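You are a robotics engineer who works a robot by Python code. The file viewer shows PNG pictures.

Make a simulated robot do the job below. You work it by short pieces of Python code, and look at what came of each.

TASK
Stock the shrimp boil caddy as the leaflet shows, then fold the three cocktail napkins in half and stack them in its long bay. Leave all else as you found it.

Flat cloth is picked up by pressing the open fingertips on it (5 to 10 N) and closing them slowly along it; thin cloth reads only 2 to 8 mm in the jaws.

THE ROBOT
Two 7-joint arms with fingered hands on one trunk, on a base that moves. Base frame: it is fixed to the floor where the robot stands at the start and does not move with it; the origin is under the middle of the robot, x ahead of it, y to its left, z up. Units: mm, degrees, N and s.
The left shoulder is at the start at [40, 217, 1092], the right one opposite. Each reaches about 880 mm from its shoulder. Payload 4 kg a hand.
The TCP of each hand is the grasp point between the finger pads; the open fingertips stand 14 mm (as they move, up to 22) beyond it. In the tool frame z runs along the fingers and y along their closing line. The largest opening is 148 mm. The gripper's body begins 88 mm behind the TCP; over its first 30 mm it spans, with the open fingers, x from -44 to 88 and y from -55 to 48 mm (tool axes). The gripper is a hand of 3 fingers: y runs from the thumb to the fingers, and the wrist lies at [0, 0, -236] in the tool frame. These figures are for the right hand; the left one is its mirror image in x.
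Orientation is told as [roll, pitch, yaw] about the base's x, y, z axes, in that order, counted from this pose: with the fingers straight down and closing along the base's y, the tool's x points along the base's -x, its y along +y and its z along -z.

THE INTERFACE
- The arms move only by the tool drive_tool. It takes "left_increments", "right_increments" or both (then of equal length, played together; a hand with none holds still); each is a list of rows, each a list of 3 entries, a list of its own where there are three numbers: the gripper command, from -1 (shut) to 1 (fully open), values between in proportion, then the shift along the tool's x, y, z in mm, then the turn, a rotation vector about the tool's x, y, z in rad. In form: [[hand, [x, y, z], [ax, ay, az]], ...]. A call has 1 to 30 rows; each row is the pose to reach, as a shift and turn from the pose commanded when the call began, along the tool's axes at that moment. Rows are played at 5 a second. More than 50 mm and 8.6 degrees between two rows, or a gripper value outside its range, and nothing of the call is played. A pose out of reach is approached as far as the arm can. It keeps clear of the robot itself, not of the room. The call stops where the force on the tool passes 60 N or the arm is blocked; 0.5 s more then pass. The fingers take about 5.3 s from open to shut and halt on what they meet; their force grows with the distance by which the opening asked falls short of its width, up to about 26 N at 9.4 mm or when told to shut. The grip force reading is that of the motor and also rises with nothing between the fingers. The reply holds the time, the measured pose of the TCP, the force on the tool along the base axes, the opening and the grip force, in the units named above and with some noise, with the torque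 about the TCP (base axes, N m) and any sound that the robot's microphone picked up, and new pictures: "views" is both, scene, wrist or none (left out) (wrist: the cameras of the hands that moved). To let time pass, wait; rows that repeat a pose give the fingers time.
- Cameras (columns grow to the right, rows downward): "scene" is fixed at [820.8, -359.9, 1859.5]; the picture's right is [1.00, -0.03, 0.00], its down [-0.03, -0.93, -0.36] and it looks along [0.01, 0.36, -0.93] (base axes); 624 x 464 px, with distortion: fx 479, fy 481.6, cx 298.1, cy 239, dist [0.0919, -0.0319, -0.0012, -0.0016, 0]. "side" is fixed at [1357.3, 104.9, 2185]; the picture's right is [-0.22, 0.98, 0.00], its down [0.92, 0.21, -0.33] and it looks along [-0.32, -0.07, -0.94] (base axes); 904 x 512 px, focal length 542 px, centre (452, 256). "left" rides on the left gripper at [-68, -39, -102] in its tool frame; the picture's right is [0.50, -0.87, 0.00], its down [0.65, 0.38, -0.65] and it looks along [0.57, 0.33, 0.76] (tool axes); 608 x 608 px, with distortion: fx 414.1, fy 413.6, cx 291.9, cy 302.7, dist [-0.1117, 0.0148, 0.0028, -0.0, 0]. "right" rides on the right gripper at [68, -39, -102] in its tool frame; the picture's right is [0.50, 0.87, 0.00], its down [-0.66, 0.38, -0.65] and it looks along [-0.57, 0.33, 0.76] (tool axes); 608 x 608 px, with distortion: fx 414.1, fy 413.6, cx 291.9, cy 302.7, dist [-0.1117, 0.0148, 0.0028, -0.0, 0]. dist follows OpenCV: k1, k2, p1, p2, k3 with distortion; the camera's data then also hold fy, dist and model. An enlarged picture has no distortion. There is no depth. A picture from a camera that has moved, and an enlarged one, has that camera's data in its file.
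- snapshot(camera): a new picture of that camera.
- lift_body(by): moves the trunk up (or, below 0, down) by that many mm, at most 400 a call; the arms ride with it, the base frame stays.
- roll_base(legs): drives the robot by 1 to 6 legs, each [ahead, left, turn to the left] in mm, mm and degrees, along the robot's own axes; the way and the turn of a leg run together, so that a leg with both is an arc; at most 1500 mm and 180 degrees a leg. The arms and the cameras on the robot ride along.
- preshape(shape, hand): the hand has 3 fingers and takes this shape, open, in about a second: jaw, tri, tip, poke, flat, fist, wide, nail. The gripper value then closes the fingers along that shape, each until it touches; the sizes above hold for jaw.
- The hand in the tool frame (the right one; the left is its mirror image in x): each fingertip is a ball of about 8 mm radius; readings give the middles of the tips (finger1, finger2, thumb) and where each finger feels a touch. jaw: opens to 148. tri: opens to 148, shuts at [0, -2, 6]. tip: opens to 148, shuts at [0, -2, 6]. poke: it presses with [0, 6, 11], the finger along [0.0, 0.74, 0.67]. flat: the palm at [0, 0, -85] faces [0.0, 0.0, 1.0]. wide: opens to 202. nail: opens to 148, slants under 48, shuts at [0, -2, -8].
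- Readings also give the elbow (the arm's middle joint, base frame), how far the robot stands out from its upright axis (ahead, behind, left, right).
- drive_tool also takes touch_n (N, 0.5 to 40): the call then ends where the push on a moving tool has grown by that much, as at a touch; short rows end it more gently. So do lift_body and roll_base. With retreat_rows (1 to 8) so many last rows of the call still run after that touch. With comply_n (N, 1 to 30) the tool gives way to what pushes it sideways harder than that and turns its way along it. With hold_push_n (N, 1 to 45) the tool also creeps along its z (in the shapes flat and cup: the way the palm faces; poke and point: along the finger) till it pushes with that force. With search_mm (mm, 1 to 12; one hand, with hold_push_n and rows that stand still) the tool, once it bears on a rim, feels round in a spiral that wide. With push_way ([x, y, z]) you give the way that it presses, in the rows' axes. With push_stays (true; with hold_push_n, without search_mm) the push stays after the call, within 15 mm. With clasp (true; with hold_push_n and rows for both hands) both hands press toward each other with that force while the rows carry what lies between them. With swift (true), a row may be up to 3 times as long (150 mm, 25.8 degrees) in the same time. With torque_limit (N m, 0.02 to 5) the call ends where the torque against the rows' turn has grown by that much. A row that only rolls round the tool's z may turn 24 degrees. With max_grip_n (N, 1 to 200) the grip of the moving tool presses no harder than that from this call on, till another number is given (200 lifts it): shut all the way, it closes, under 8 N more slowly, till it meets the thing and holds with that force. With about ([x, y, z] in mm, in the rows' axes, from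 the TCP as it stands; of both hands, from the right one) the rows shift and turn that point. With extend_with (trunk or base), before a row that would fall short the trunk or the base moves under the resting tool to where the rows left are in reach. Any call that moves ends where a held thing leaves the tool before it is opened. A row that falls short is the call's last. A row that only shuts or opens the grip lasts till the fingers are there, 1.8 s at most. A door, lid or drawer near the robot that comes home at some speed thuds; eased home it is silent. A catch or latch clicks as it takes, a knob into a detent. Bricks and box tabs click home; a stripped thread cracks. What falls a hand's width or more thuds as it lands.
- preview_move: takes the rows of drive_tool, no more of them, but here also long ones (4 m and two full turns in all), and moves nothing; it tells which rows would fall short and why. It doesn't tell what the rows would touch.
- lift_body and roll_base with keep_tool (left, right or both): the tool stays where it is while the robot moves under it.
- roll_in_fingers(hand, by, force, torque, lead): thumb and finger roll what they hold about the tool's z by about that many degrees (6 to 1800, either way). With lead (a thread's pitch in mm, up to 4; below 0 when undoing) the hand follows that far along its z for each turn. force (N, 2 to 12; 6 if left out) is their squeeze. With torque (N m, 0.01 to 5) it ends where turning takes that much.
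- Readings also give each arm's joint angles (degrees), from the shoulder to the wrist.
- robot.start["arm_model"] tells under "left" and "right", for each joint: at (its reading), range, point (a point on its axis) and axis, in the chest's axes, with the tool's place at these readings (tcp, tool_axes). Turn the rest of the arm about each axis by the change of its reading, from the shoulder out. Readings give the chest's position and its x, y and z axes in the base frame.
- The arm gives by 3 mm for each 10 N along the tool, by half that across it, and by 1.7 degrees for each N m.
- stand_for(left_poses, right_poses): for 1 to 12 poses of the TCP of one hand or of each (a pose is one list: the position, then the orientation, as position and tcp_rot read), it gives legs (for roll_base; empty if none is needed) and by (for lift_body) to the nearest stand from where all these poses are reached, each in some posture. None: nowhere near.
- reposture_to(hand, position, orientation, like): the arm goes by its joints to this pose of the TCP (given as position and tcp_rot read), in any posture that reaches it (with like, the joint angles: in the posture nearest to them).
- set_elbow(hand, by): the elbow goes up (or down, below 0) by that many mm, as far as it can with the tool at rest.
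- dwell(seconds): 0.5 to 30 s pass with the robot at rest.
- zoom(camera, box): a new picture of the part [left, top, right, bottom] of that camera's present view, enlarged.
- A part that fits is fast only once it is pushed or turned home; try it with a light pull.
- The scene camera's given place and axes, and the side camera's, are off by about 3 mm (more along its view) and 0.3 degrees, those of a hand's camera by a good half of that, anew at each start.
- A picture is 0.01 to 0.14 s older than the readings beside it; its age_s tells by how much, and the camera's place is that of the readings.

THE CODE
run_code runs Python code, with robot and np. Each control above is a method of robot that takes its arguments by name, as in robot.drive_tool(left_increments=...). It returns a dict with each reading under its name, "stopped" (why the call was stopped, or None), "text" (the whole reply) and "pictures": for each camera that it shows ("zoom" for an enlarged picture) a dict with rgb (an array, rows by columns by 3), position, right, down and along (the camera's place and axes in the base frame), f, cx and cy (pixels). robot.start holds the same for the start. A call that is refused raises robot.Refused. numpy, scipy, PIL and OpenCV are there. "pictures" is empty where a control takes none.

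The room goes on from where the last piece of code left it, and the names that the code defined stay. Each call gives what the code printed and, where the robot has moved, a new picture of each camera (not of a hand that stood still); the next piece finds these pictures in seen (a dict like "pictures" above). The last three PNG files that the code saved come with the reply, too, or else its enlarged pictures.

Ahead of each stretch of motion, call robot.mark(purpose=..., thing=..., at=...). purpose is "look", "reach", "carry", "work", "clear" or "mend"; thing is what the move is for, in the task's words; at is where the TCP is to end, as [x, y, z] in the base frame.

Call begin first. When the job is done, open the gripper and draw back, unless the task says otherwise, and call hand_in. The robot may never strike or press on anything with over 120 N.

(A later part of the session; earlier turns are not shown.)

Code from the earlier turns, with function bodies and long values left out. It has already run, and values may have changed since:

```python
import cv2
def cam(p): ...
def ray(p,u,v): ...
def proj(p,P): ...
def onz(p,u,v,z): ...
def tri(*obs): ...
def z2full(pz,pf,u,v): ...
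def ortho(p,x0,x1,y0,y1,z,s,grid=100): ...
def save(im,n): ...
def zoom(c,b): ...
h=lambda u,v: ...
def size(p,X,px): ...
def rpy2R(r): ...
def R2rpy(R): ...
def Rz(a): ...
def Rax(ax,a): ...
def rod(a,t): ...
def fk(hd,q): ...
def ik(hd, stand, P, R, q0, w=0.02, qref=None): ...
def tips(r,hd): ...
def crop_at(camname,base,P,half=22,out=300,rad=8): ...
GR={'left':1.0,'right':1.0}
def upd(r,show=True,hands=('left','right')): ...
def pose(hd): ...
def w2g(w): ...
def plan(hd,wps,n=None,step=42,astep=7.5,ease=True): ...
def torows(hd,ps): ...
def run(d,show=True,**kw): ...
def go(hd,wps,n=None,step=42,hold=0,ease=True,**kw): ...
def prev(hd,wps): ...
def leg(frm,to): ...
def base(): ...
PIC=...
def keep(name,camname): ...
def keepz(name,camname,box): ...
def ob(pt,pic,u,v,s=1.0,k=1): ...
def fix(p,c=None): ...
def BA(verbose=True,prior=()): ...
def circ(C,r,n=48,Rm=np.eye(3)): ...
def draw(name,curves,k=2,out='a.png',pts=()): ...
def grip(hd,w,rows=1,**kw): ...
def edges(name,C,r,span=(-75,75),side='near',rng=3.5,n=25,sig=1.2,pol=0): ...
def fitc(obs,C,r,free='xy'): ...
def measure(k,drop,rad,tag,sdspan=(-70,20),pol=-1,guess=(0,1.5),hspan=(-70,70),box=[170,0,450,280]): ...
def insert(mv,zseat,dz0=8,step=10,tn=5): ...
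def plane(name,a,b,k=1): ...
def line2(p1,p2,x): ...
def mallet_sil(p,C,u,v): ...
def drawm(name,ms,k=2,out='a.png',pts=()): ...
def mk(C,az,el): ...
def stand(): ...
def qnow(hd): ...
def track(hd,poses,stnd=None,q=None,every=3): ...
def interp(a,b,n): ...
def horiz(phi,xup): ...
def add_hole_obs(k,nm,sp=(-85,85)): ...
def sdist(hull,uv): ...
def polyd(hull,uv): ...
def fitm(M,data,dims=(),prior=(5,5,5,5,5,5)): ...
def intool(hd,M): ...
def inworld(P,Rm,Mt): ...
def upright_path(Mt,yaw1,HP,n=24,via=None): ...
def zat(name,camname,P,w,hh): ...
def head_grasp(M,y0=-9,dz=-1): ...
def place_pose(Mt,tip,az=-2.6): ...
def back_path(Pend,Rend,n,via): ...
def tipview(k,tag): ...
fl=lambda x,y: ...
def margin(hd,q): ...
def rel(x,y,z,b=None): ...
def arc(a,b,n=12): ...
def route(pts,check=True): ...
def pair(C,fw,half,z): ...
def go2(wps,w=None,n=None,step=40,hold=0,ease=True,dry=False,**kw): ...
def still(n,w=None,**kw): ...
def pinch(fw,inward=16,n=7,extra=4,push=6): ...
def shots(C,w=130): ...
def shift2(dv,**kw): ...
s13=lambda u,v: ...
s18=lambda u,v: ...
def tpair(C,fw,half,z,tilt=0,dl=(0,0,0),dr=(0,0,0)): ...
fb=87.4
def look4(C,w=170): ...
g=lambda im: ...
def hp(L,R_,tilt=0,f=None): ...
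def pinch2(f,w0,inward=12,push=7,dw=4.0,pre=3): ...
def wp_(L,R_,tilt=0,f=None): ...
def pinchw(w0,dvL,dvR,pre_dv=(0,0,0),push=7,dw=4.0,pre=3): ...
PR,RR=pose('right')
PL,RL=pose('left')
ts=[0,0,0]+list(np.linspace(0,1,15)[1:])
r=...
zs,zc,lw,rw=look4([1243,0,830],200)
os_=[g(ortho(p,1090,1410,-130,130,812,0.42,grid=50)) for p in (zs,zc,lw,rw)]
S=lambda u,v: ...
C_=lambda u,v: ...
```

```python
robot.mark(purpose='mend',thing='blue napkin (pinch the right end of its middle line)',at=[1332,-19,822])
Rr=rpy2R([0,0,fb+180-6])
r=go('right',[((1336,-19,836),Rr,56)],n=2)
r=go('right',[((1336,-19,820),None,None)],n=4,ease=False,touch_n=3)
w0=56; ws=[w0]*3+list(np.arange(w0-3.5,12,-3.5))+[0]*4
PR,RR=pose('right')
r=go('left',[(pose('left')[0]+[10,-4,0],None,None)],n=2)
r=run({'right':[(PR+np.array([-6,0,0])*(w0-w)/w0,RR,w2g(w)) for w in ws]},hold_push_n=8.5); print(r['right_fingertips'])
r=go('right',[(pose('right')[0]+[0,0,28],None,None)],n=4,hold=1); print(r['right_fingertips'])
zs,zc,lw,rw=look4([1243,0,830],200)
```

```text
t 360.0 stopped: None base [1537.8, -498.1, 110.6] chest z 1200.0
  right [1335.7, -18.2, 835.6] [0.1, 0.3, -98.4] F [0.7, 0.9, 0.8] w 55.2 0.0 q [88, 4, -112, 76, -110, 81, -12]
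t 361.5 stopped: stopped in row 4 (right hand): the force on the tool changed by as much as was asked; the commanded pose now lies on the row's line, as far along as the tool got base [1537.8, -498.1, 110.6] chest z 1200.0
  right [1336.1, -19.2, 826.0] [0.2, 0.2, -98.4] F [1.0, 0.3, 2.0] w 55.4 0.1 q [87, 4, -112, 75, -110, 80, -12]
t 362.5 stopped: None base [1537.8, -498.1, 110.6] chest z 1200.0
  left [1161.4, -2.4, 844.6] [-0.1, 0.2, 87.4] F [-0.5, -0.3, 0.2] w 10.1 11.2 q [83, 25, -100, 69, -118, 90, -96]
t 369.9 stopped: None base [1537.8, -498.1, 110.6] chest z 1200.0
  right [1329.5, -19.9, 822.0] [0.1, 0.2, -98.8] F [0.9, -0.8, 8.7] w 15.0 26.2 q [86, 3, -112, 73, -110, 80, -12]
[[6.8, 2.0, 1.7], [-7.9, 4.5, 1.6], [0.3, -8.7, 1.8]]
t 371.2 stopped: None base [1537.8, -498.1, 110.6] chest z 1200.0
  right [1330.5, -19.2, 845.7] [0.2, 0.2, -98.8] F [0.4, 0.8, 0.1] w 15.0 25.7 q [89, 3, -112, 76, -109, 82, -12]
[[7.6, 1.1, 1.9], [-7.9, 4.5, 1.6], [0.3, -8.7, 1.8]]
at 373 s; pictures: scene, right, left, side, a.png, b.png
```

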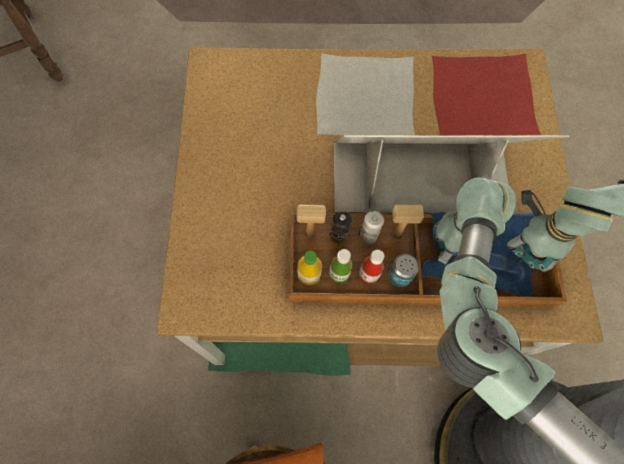

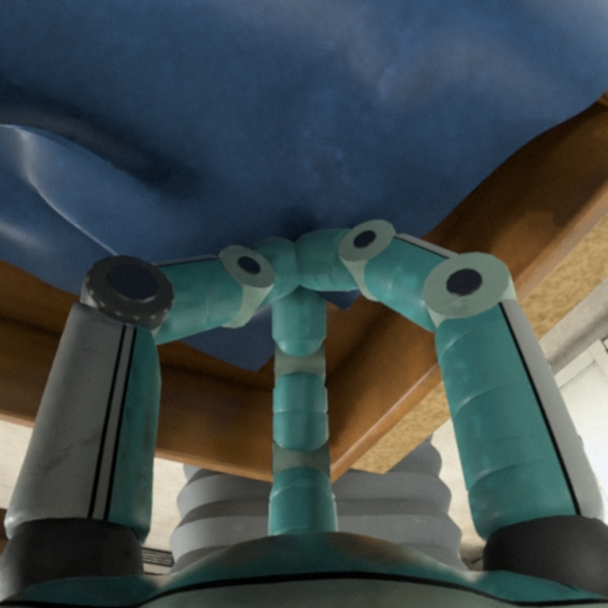

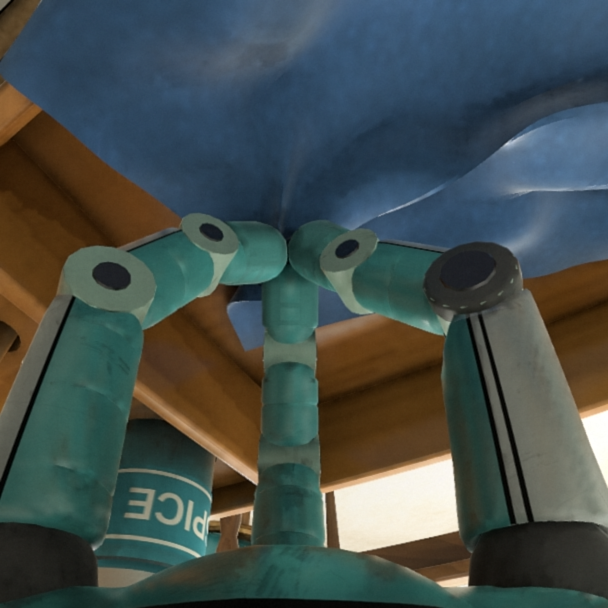

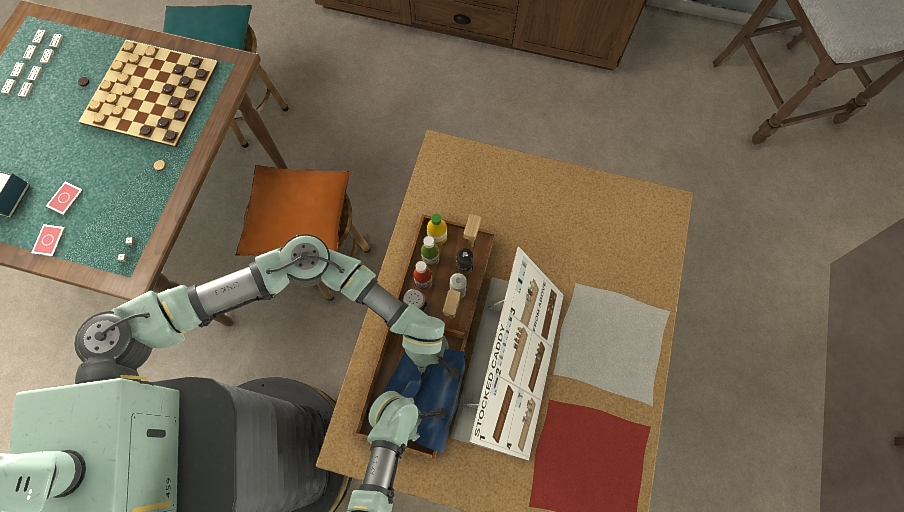

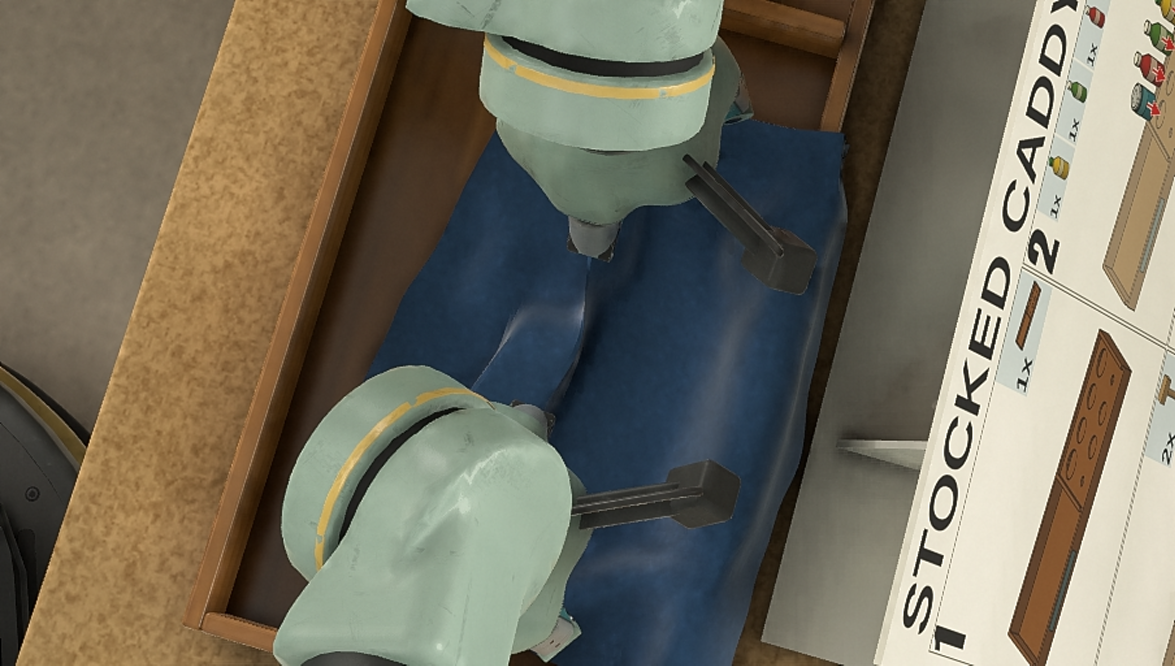

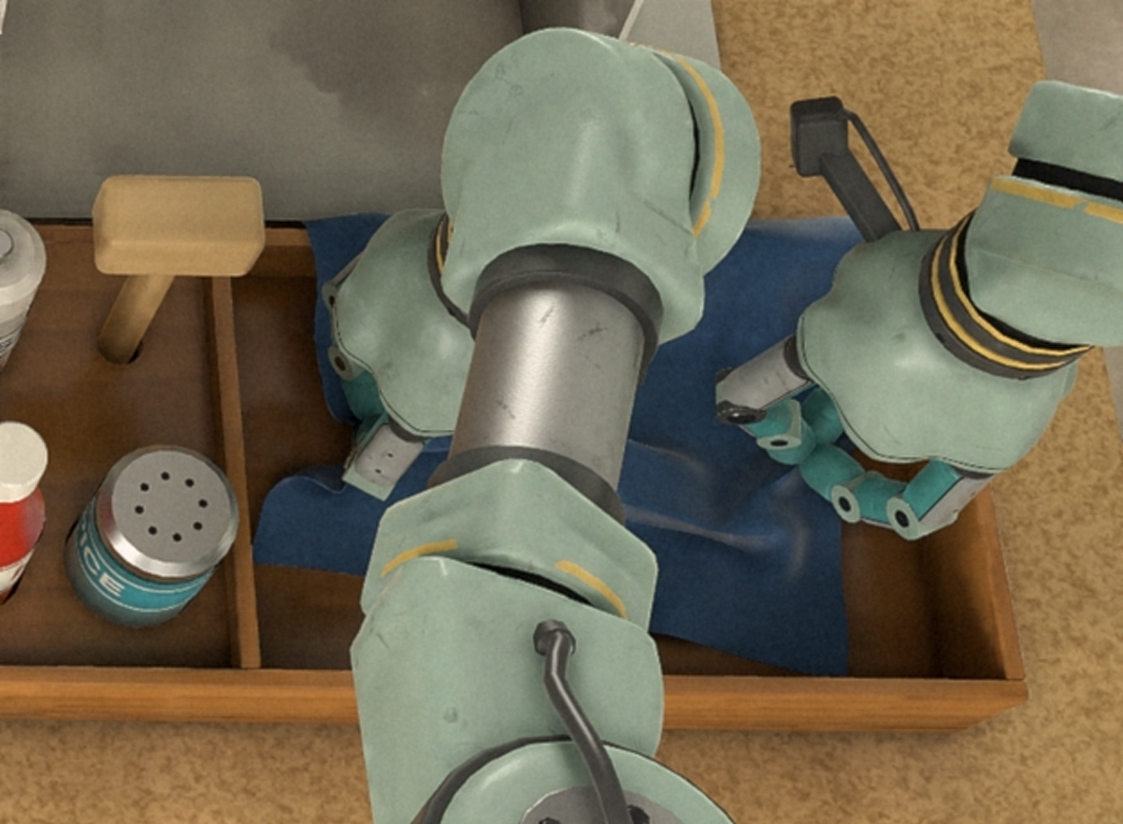

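```python
robot.mark(purpose='work',thing='blue napkin (fold)',at=[1243,20,955])
r=go2([wp_((1157,2,885),(1333,-10,885),3),wp_((1152,24,955),(1336,16,955),10)],step=14,hold=3)
print(r['left_fingertips'],r['right_fingertips'])
zs,zc,lw,rw=look4([1243,10,880],200)
```

```text
t 375.5 stopped: None base [1537.8, -498.1, 110.6] chest z 1200.0
  left [1152.2, 24.0, 955.0] [0.0, -9.8, 87.4] F [-0.2, 0.0, -0.5] w 9.9 11.6 q [92, 30, -96, 77, -118, 91, -93]
  right [1335.8, 16.1, 955.3] [0.0, 9.8, -92.5] F [0.1, 0.6, 0.5] w 14.7 25.8 q [102, 5, -112, 82, -110, 87, -17]
[[-8.6, 4.9, 4.1], [5.9, 2.0, 2.8], [0.5, -10.0, 3.5]] [[6.6, -0.3, 2.2], [-7.9, 4.5, 1.6], [0.3, -8.7, 1.8]]
at 377 s; pictures: scene, right, left, side, a.png, b.png
```

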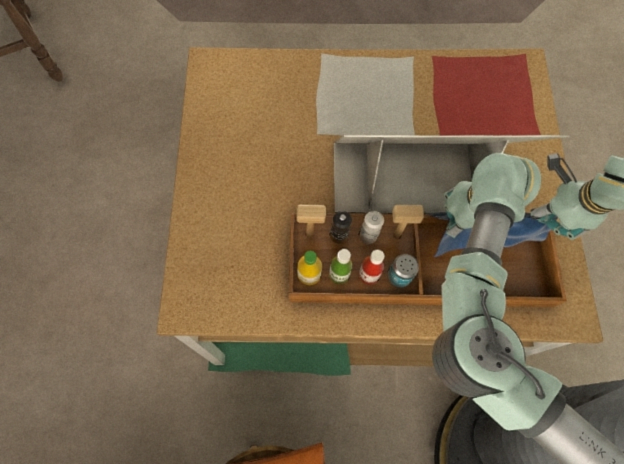

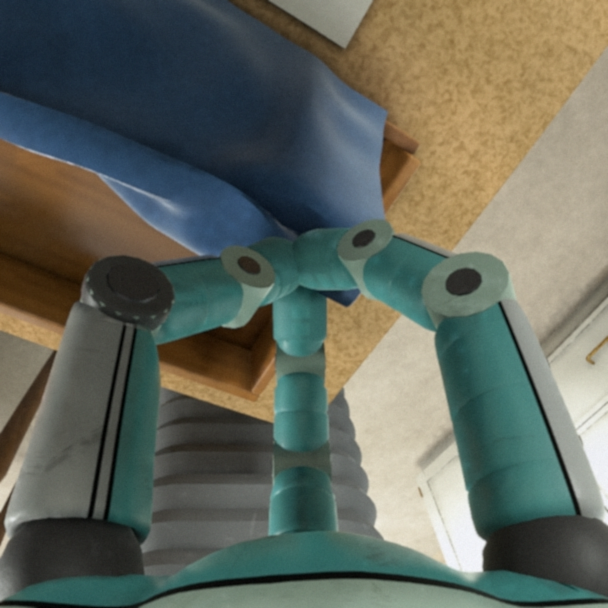

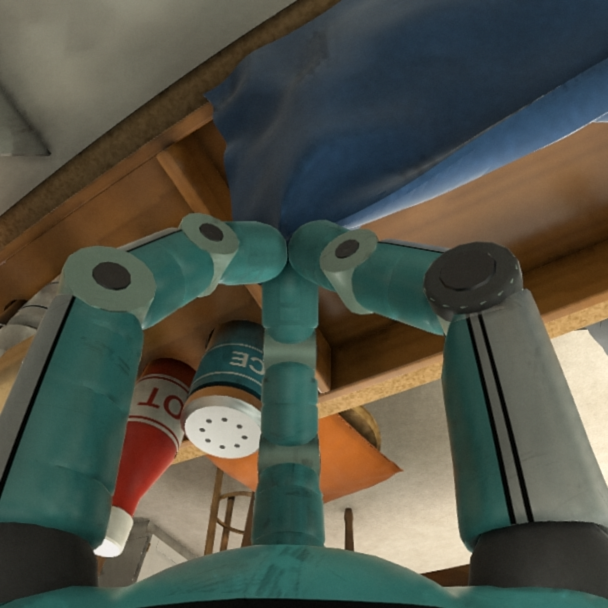

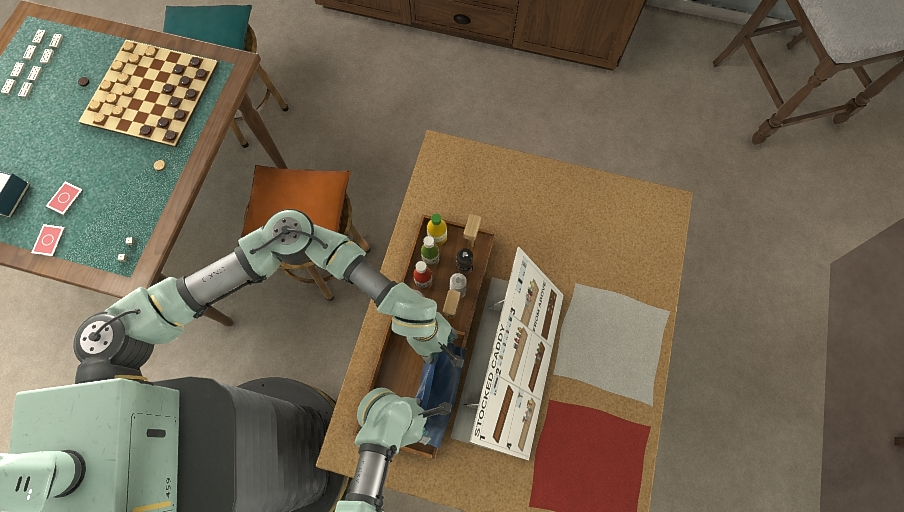

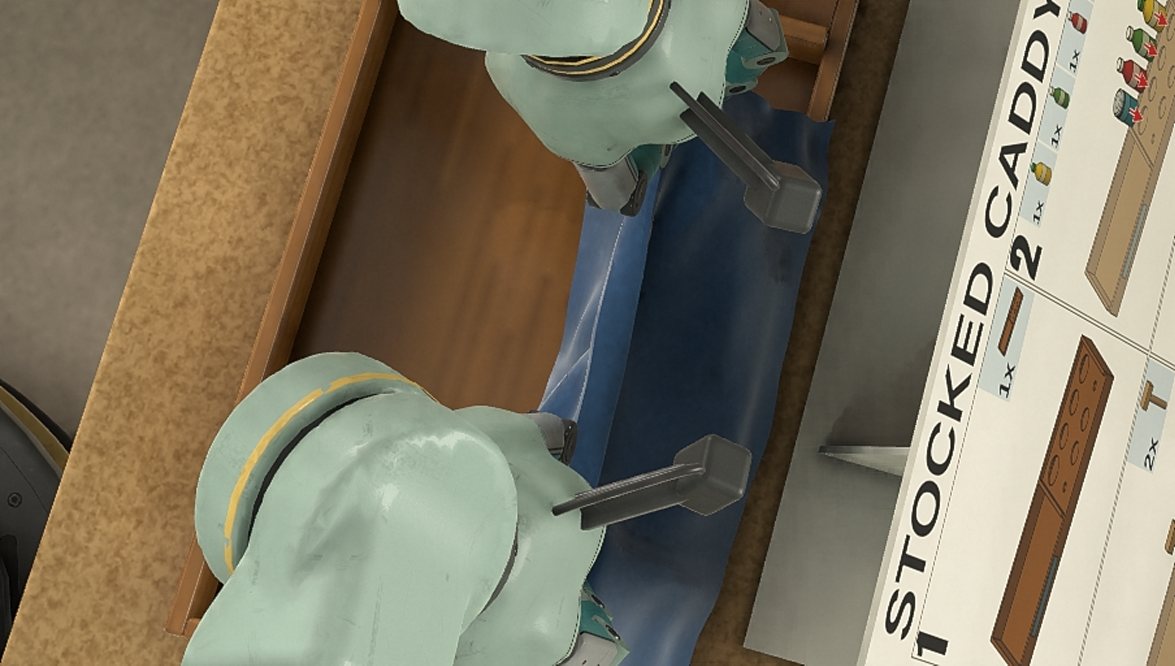

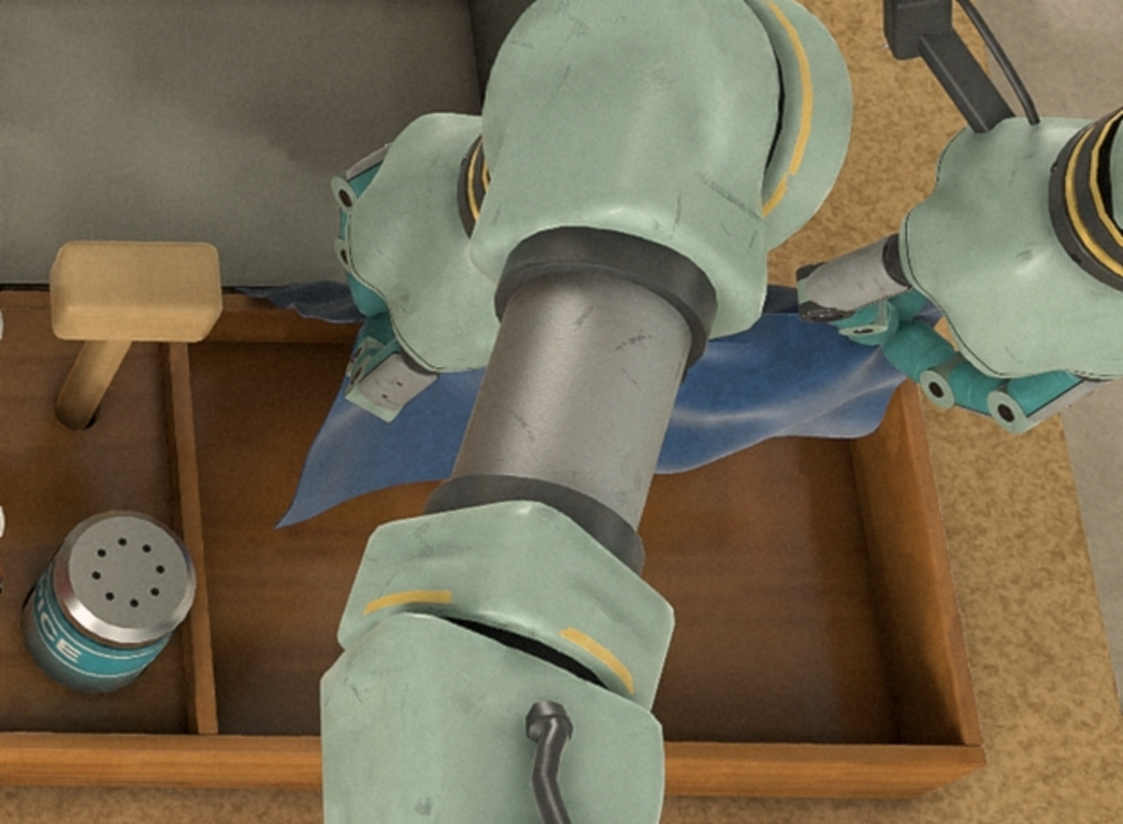

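```python
robot.mark(purpose='work',thing='blue napkin (lay it folded in the long bay)',at=[1237,-45,850])
wp=[wp_((1150,70,975),(1337,62,975),20),wp_((1150,112,966),(1337,104,966),27),wp_((1149,104,928),(1336,96,928),27),wp_((1147,58,890),(1334,50,890),22),wp_((1145,5,864),(1332,-3,864),16),wp_((1144,-40,850),(1331,-48,850),12)]
d=go2(wp,step=14,dry=True)
for hd in d: track(hd,[(p,r_) for p,r_,_ in d[hd]],every=6)
r=go2(wp,step=14,hold=2)
zs,zc,lw,rw=look4([1243,0,830],200)
```

```text
every row is in reach
left fingertips at the last pose, as now bent (base frame): [[1140.0, -31.0, 847.0], [1142.0, -45.0, 845.0], [1154.0, -40.0, 846.0]]
right fingertips at the last pose, as now bent (base frame): [[1331.0, -41.0, 849.0], [1335.0, -55.0, 846.0], [1323.0, -47.0, 848.0]]
   0 [1152.   27.  957.] [  92.   29.  -96.   74. -118.   90.  -94.] 0.0 elbow [1063. -281. 1209.]
   6 [1150.  103.  971.] [  88.   26.  -90.   66. -121.   77.  -93.] 0.0 elbow [1079. -266. 1192.]
   12 [1148.   90.  911.] [  82.   28.  -90.   70. -124.   71.  -88.] 0.0 elbow [1070. -277. 1156.]
   18 [1146.   21.  871.] [  80.   34.  -94.   81. -126.   75.  -84.] 0.0 elbow [1044. -307. 1147.]
   24 [1144.  -40.  850.] [  80.   39.  -97.   90. -127.   79.  -81.] 0.0 elbow [1024. -334. 1146.]
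   0 [1336.   19.  958.] [ 102.    5. -112.   80. -110.   87.  -19.] 0.0 elbow [1601.  -50. 1267.]
   6 [1337.   95.  971.] [ 103.    3. -117.   74. -119.   83.  -17.] 0.0 elbow [1593.  -54. 1274.]
   12 [1335.   82.  911.] [  98.    2. -119.   76. -124.   80.  -10.] 0.0 elbow [1584.  -52. 1237.]
   18 [1333.   13.  871.] [  94.    1. -118.   82. -123.   80.   -4.] 0.0 elbow [1581.  -51. 1215.]
   24 [1331.  -48.  850.] [  92.    1. -116.   88. -122.   81.    1.] 0.0 elbow [1577.  -53. 1200.]
t 383.5 stopped: None base [1537.8, -498.1, 110.6] chest z 1200.2
  left [1144.0, -40.8, 849.5] [-0.3, -12.2, 87.5] F [-0.1, 1.3, 0.6] w 9.9 11.8 q [80, 40, -96, 92, -128, 80, -80]
  right [1330.6, -47.9, 849.8] [0.0, 12.0, -92.7] F [0.6, 1.2, 0.6] w 14.5 26.0 q [93, 1, -116, 90, -122, 81, 3]
at 385 s; pictures: scene, right, left, side, a.png, b.png
```

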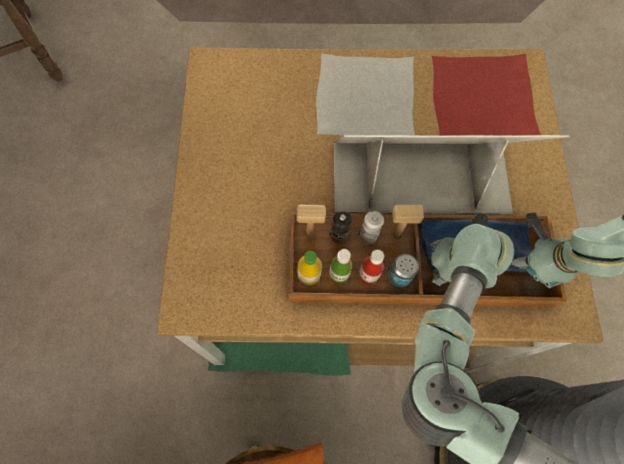

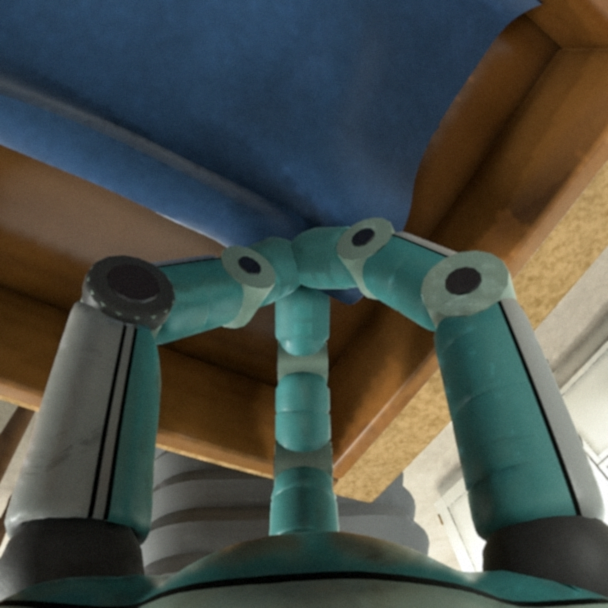

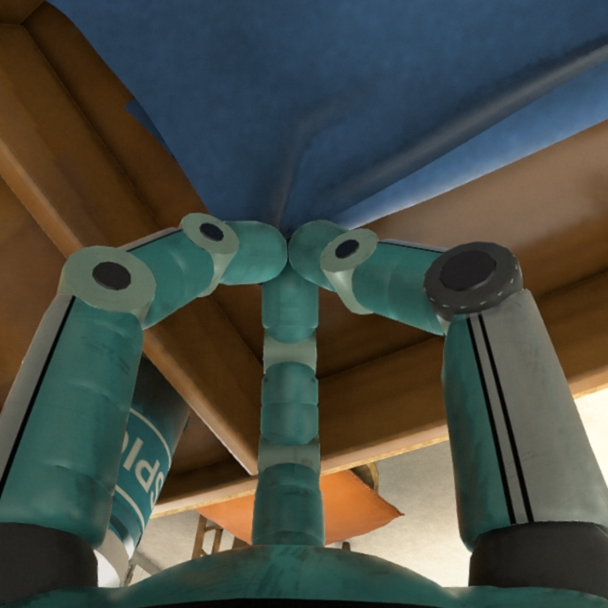

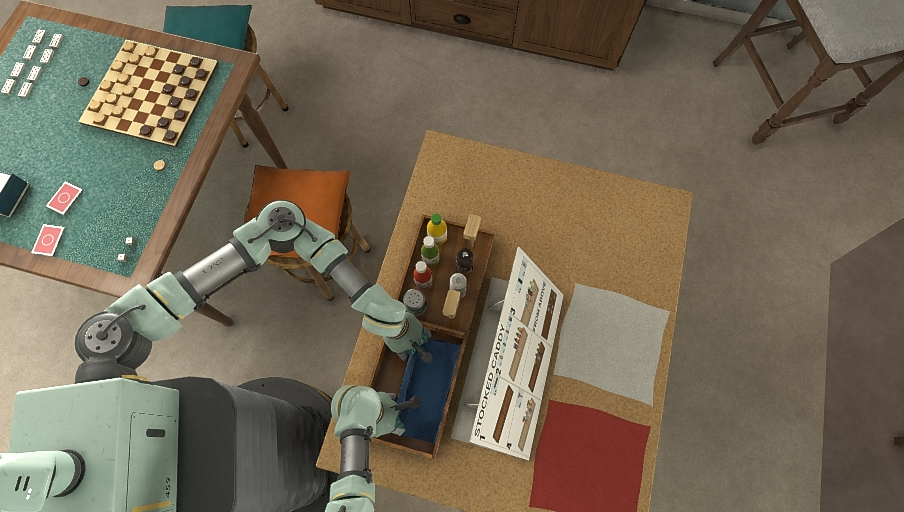

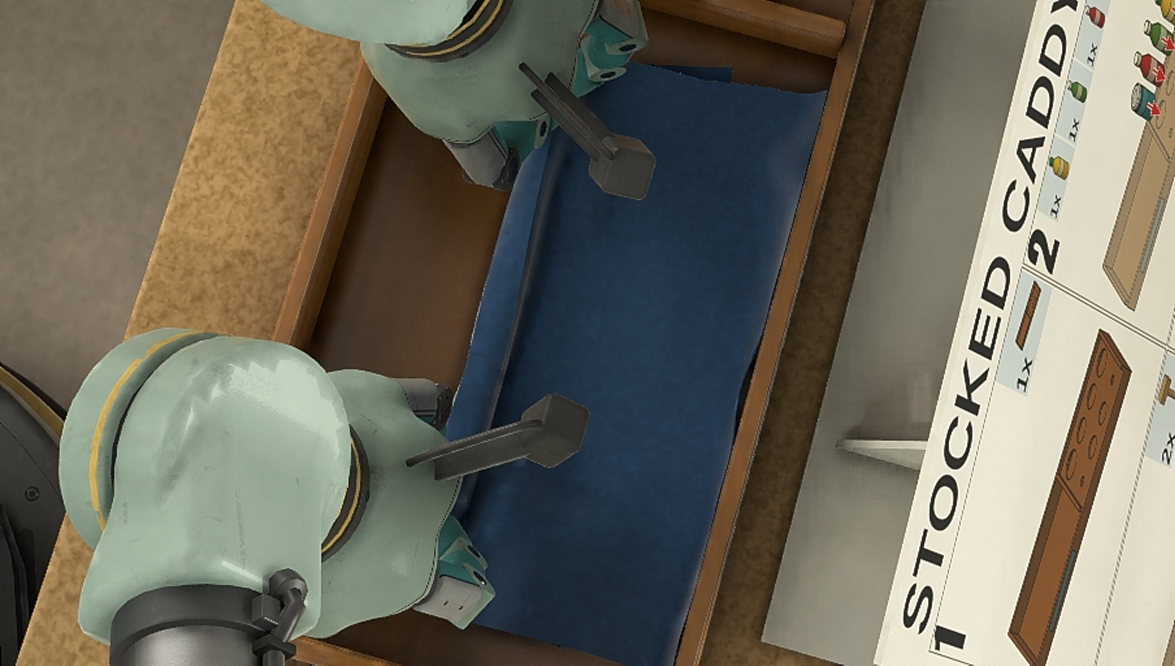

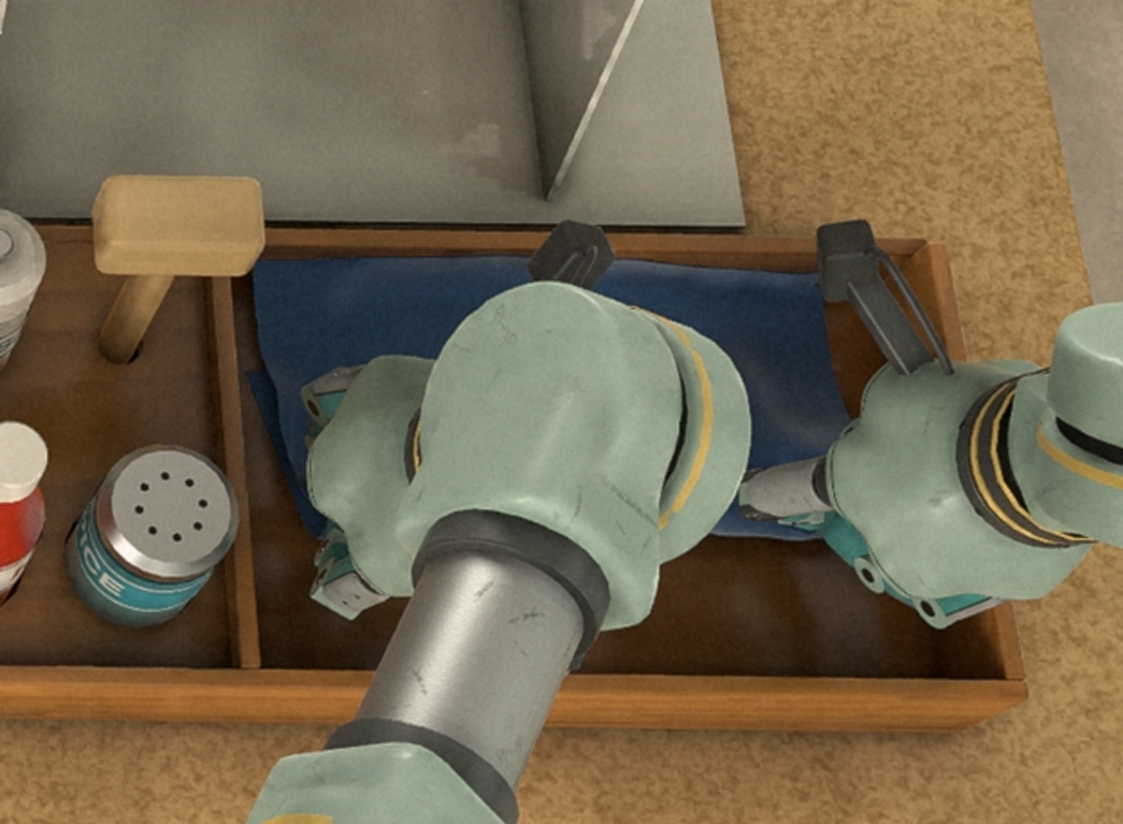

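```python
robot.mark(purpose='mend',thing='blue napkin (trail it in the other way, to even the edges)',at=[1237,-172,1005])
wp=[wp_((1145,-42,910),(1332,-50,910),8),wp_((1144,-85,990),(1331,-93,990),3),wp_((1141,-168,1008),(1328,-176,1008),0)]
d=go2(wp,step=20,dry=True)
r=go2(wp,step=20,hold=3)
zs,zc,lw,rw=look4([1243,-150,900],200)
```

```text
every row is in reach
left fingertips at the last pose, as now bent (base frame): [[1137.0, -159.0, 1004.0], [1140.0, -173.0, 1005.0], [1152.0, -168.0, 1004.0]]
right fingertips at the last pose, as now bent (base frame): [[1330.0, -168.0, 1006.0], [1334.0, -184.0, 1006.0], [1322.0, -176.0, 1006.0]]
t 388.6 stopped: None base [1537.8, -498.1, 110.6] chest z 1200.2
  left [1142.3, -167.2, 1008.2] [0.3, -0.2, 87.4] F [0.4, 0.3, -0.4] w 9.9 12.1 q [103, 51, -99, 114, -116, 106, -85]
  right [1329.2, -176.5, 1008.0] [0.0, -0.2, -92.6] F [0.5, 1.0, -0.3] w 14.5 26.1 q [106, 1, -100, 104, -104, 92, 6]
at 390 s; pictures: scene, right, left, side, a.png, b.png
```

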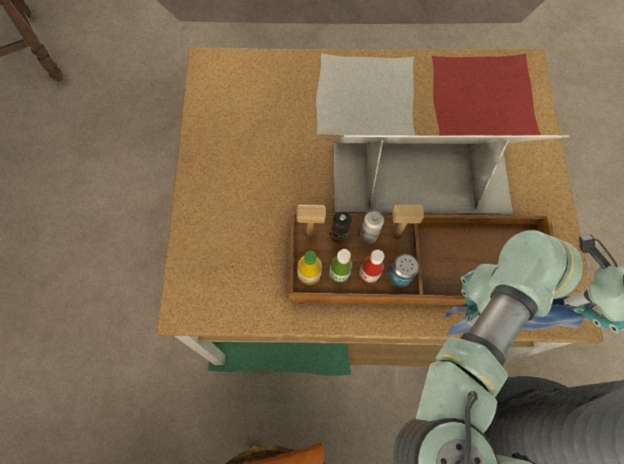

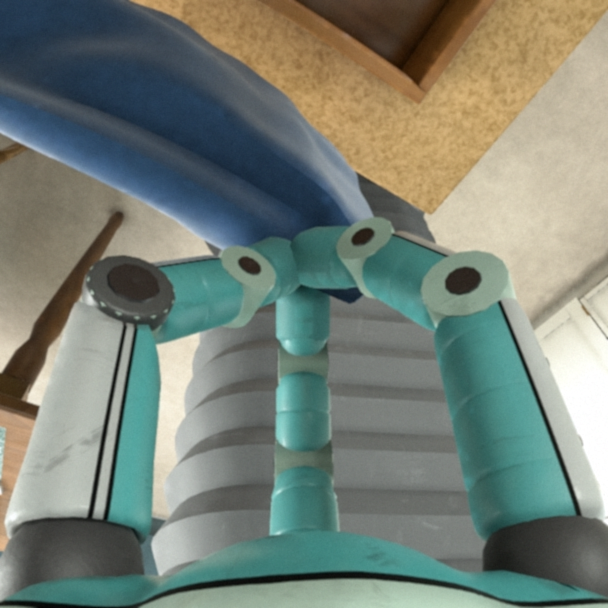

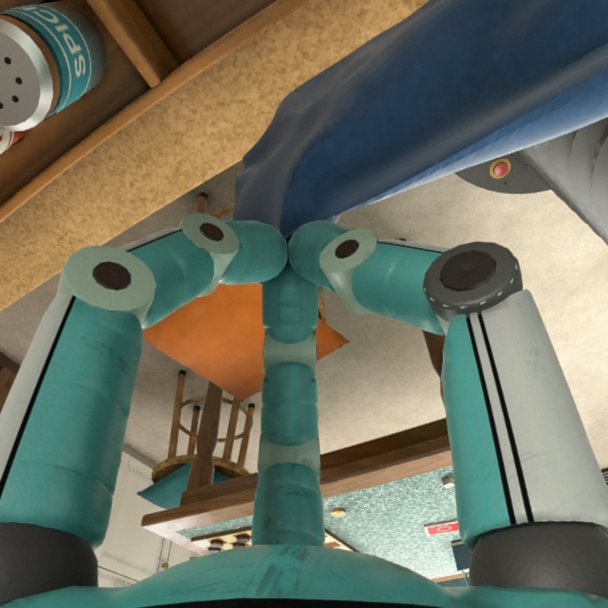

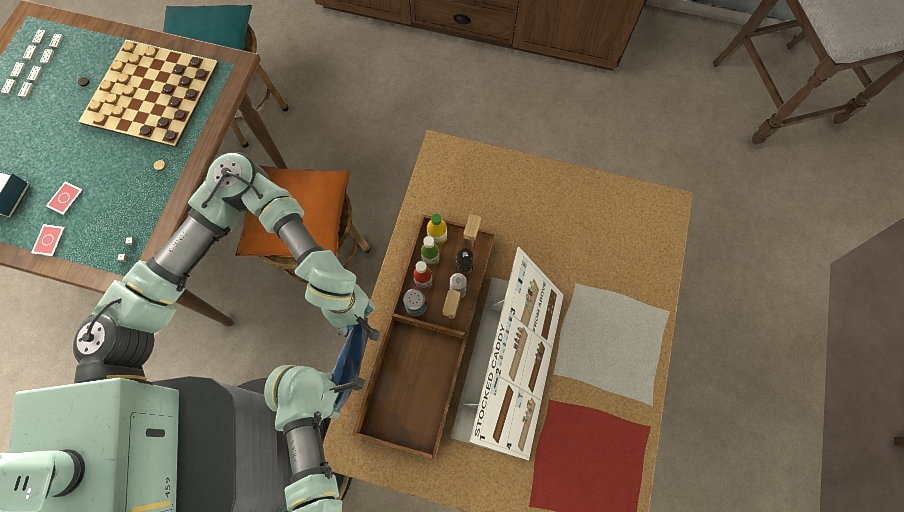

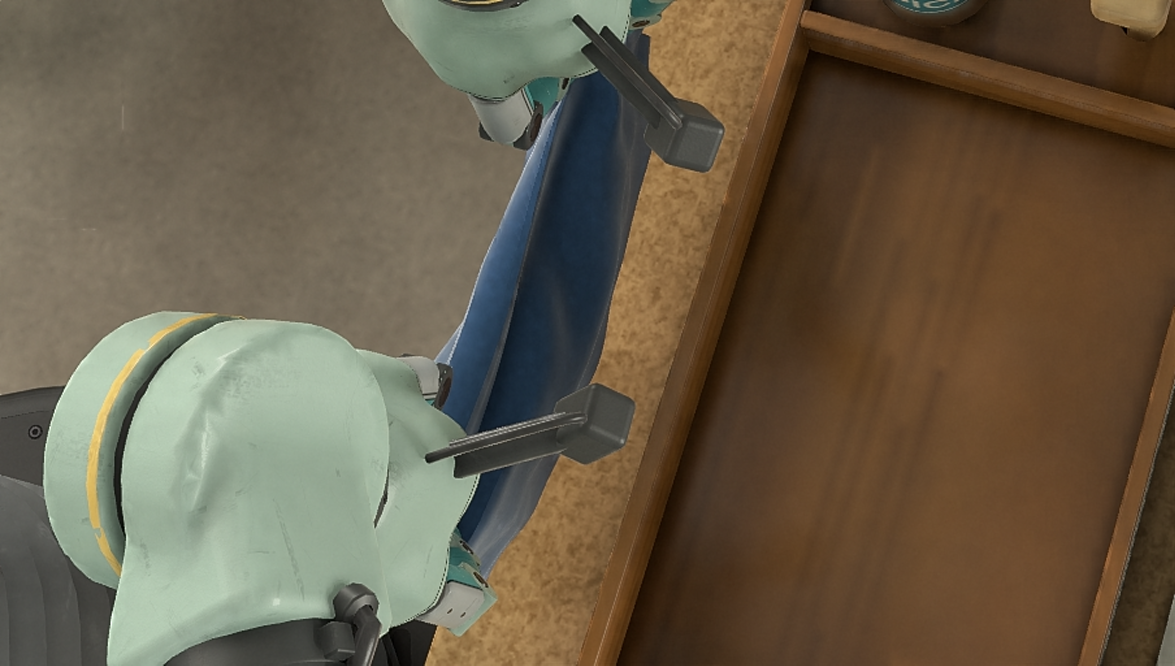

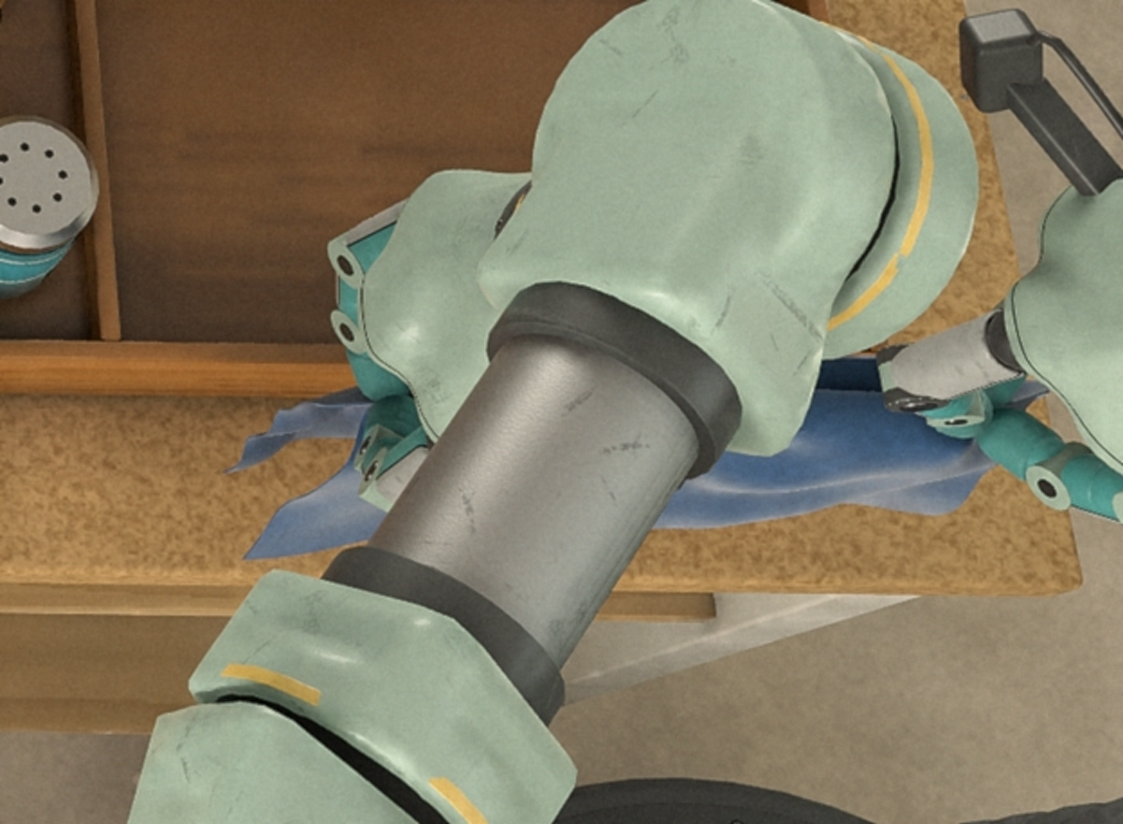

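```python
robot.mark(purpose='work',thing='blue napkin (lay it folded in the long bay)',at=[1240,22,846])
wp=[wp_((1142,-150,950),(1329,-158,950),0),wp_((1143,-105,906),(1330,-113,906),0),wp_((1145,-45,878),(1332,-53,878),0),wp_((1147,0,860),(1334,-8,860),0),wp_((1148,28,848),(1335,20,848),0)]
d=go2(wp,step=14,dry=True)
r=go2(wp,step=14,hold=2)
zs,zc,lw,rw=look4([1243,-10,830],200)
```

```text
every row is in reach
left fingertips at the last pose, as now bent (base frame): [[1143.0, 35.0, 843.0], [1146.0, 21.0, 844.0], [1158.0, 27.0, 843.0]]
right fingertips at the last pose, as now bent (base frame): [[1333.0, 29.0, 847.0], [1339.0, 14.0, 847.0], [1327.0, 21.0, 847.0]]
t 394.8 stopped: None base [1537.8, -498.1, 110.6] chest z 1200.2
  left [1148.0, 27.9, 847.3] [0.0, 0.2, 87.4] F [-0.2, -0.4, -0.2] w 9.9 11.6 q [83, 20, -101, 56, -114, 90, -104]
  right [1333.8, 21.6, 848.5] [0.0, 0.3, -92.6] F [0.6, 0.1, 0.6] w 14.5 25.8 q [89, 3, -113, 67, -105, 81, -27]
at 396 s; pictures: scene, right, left, side, a.png, b.png
```

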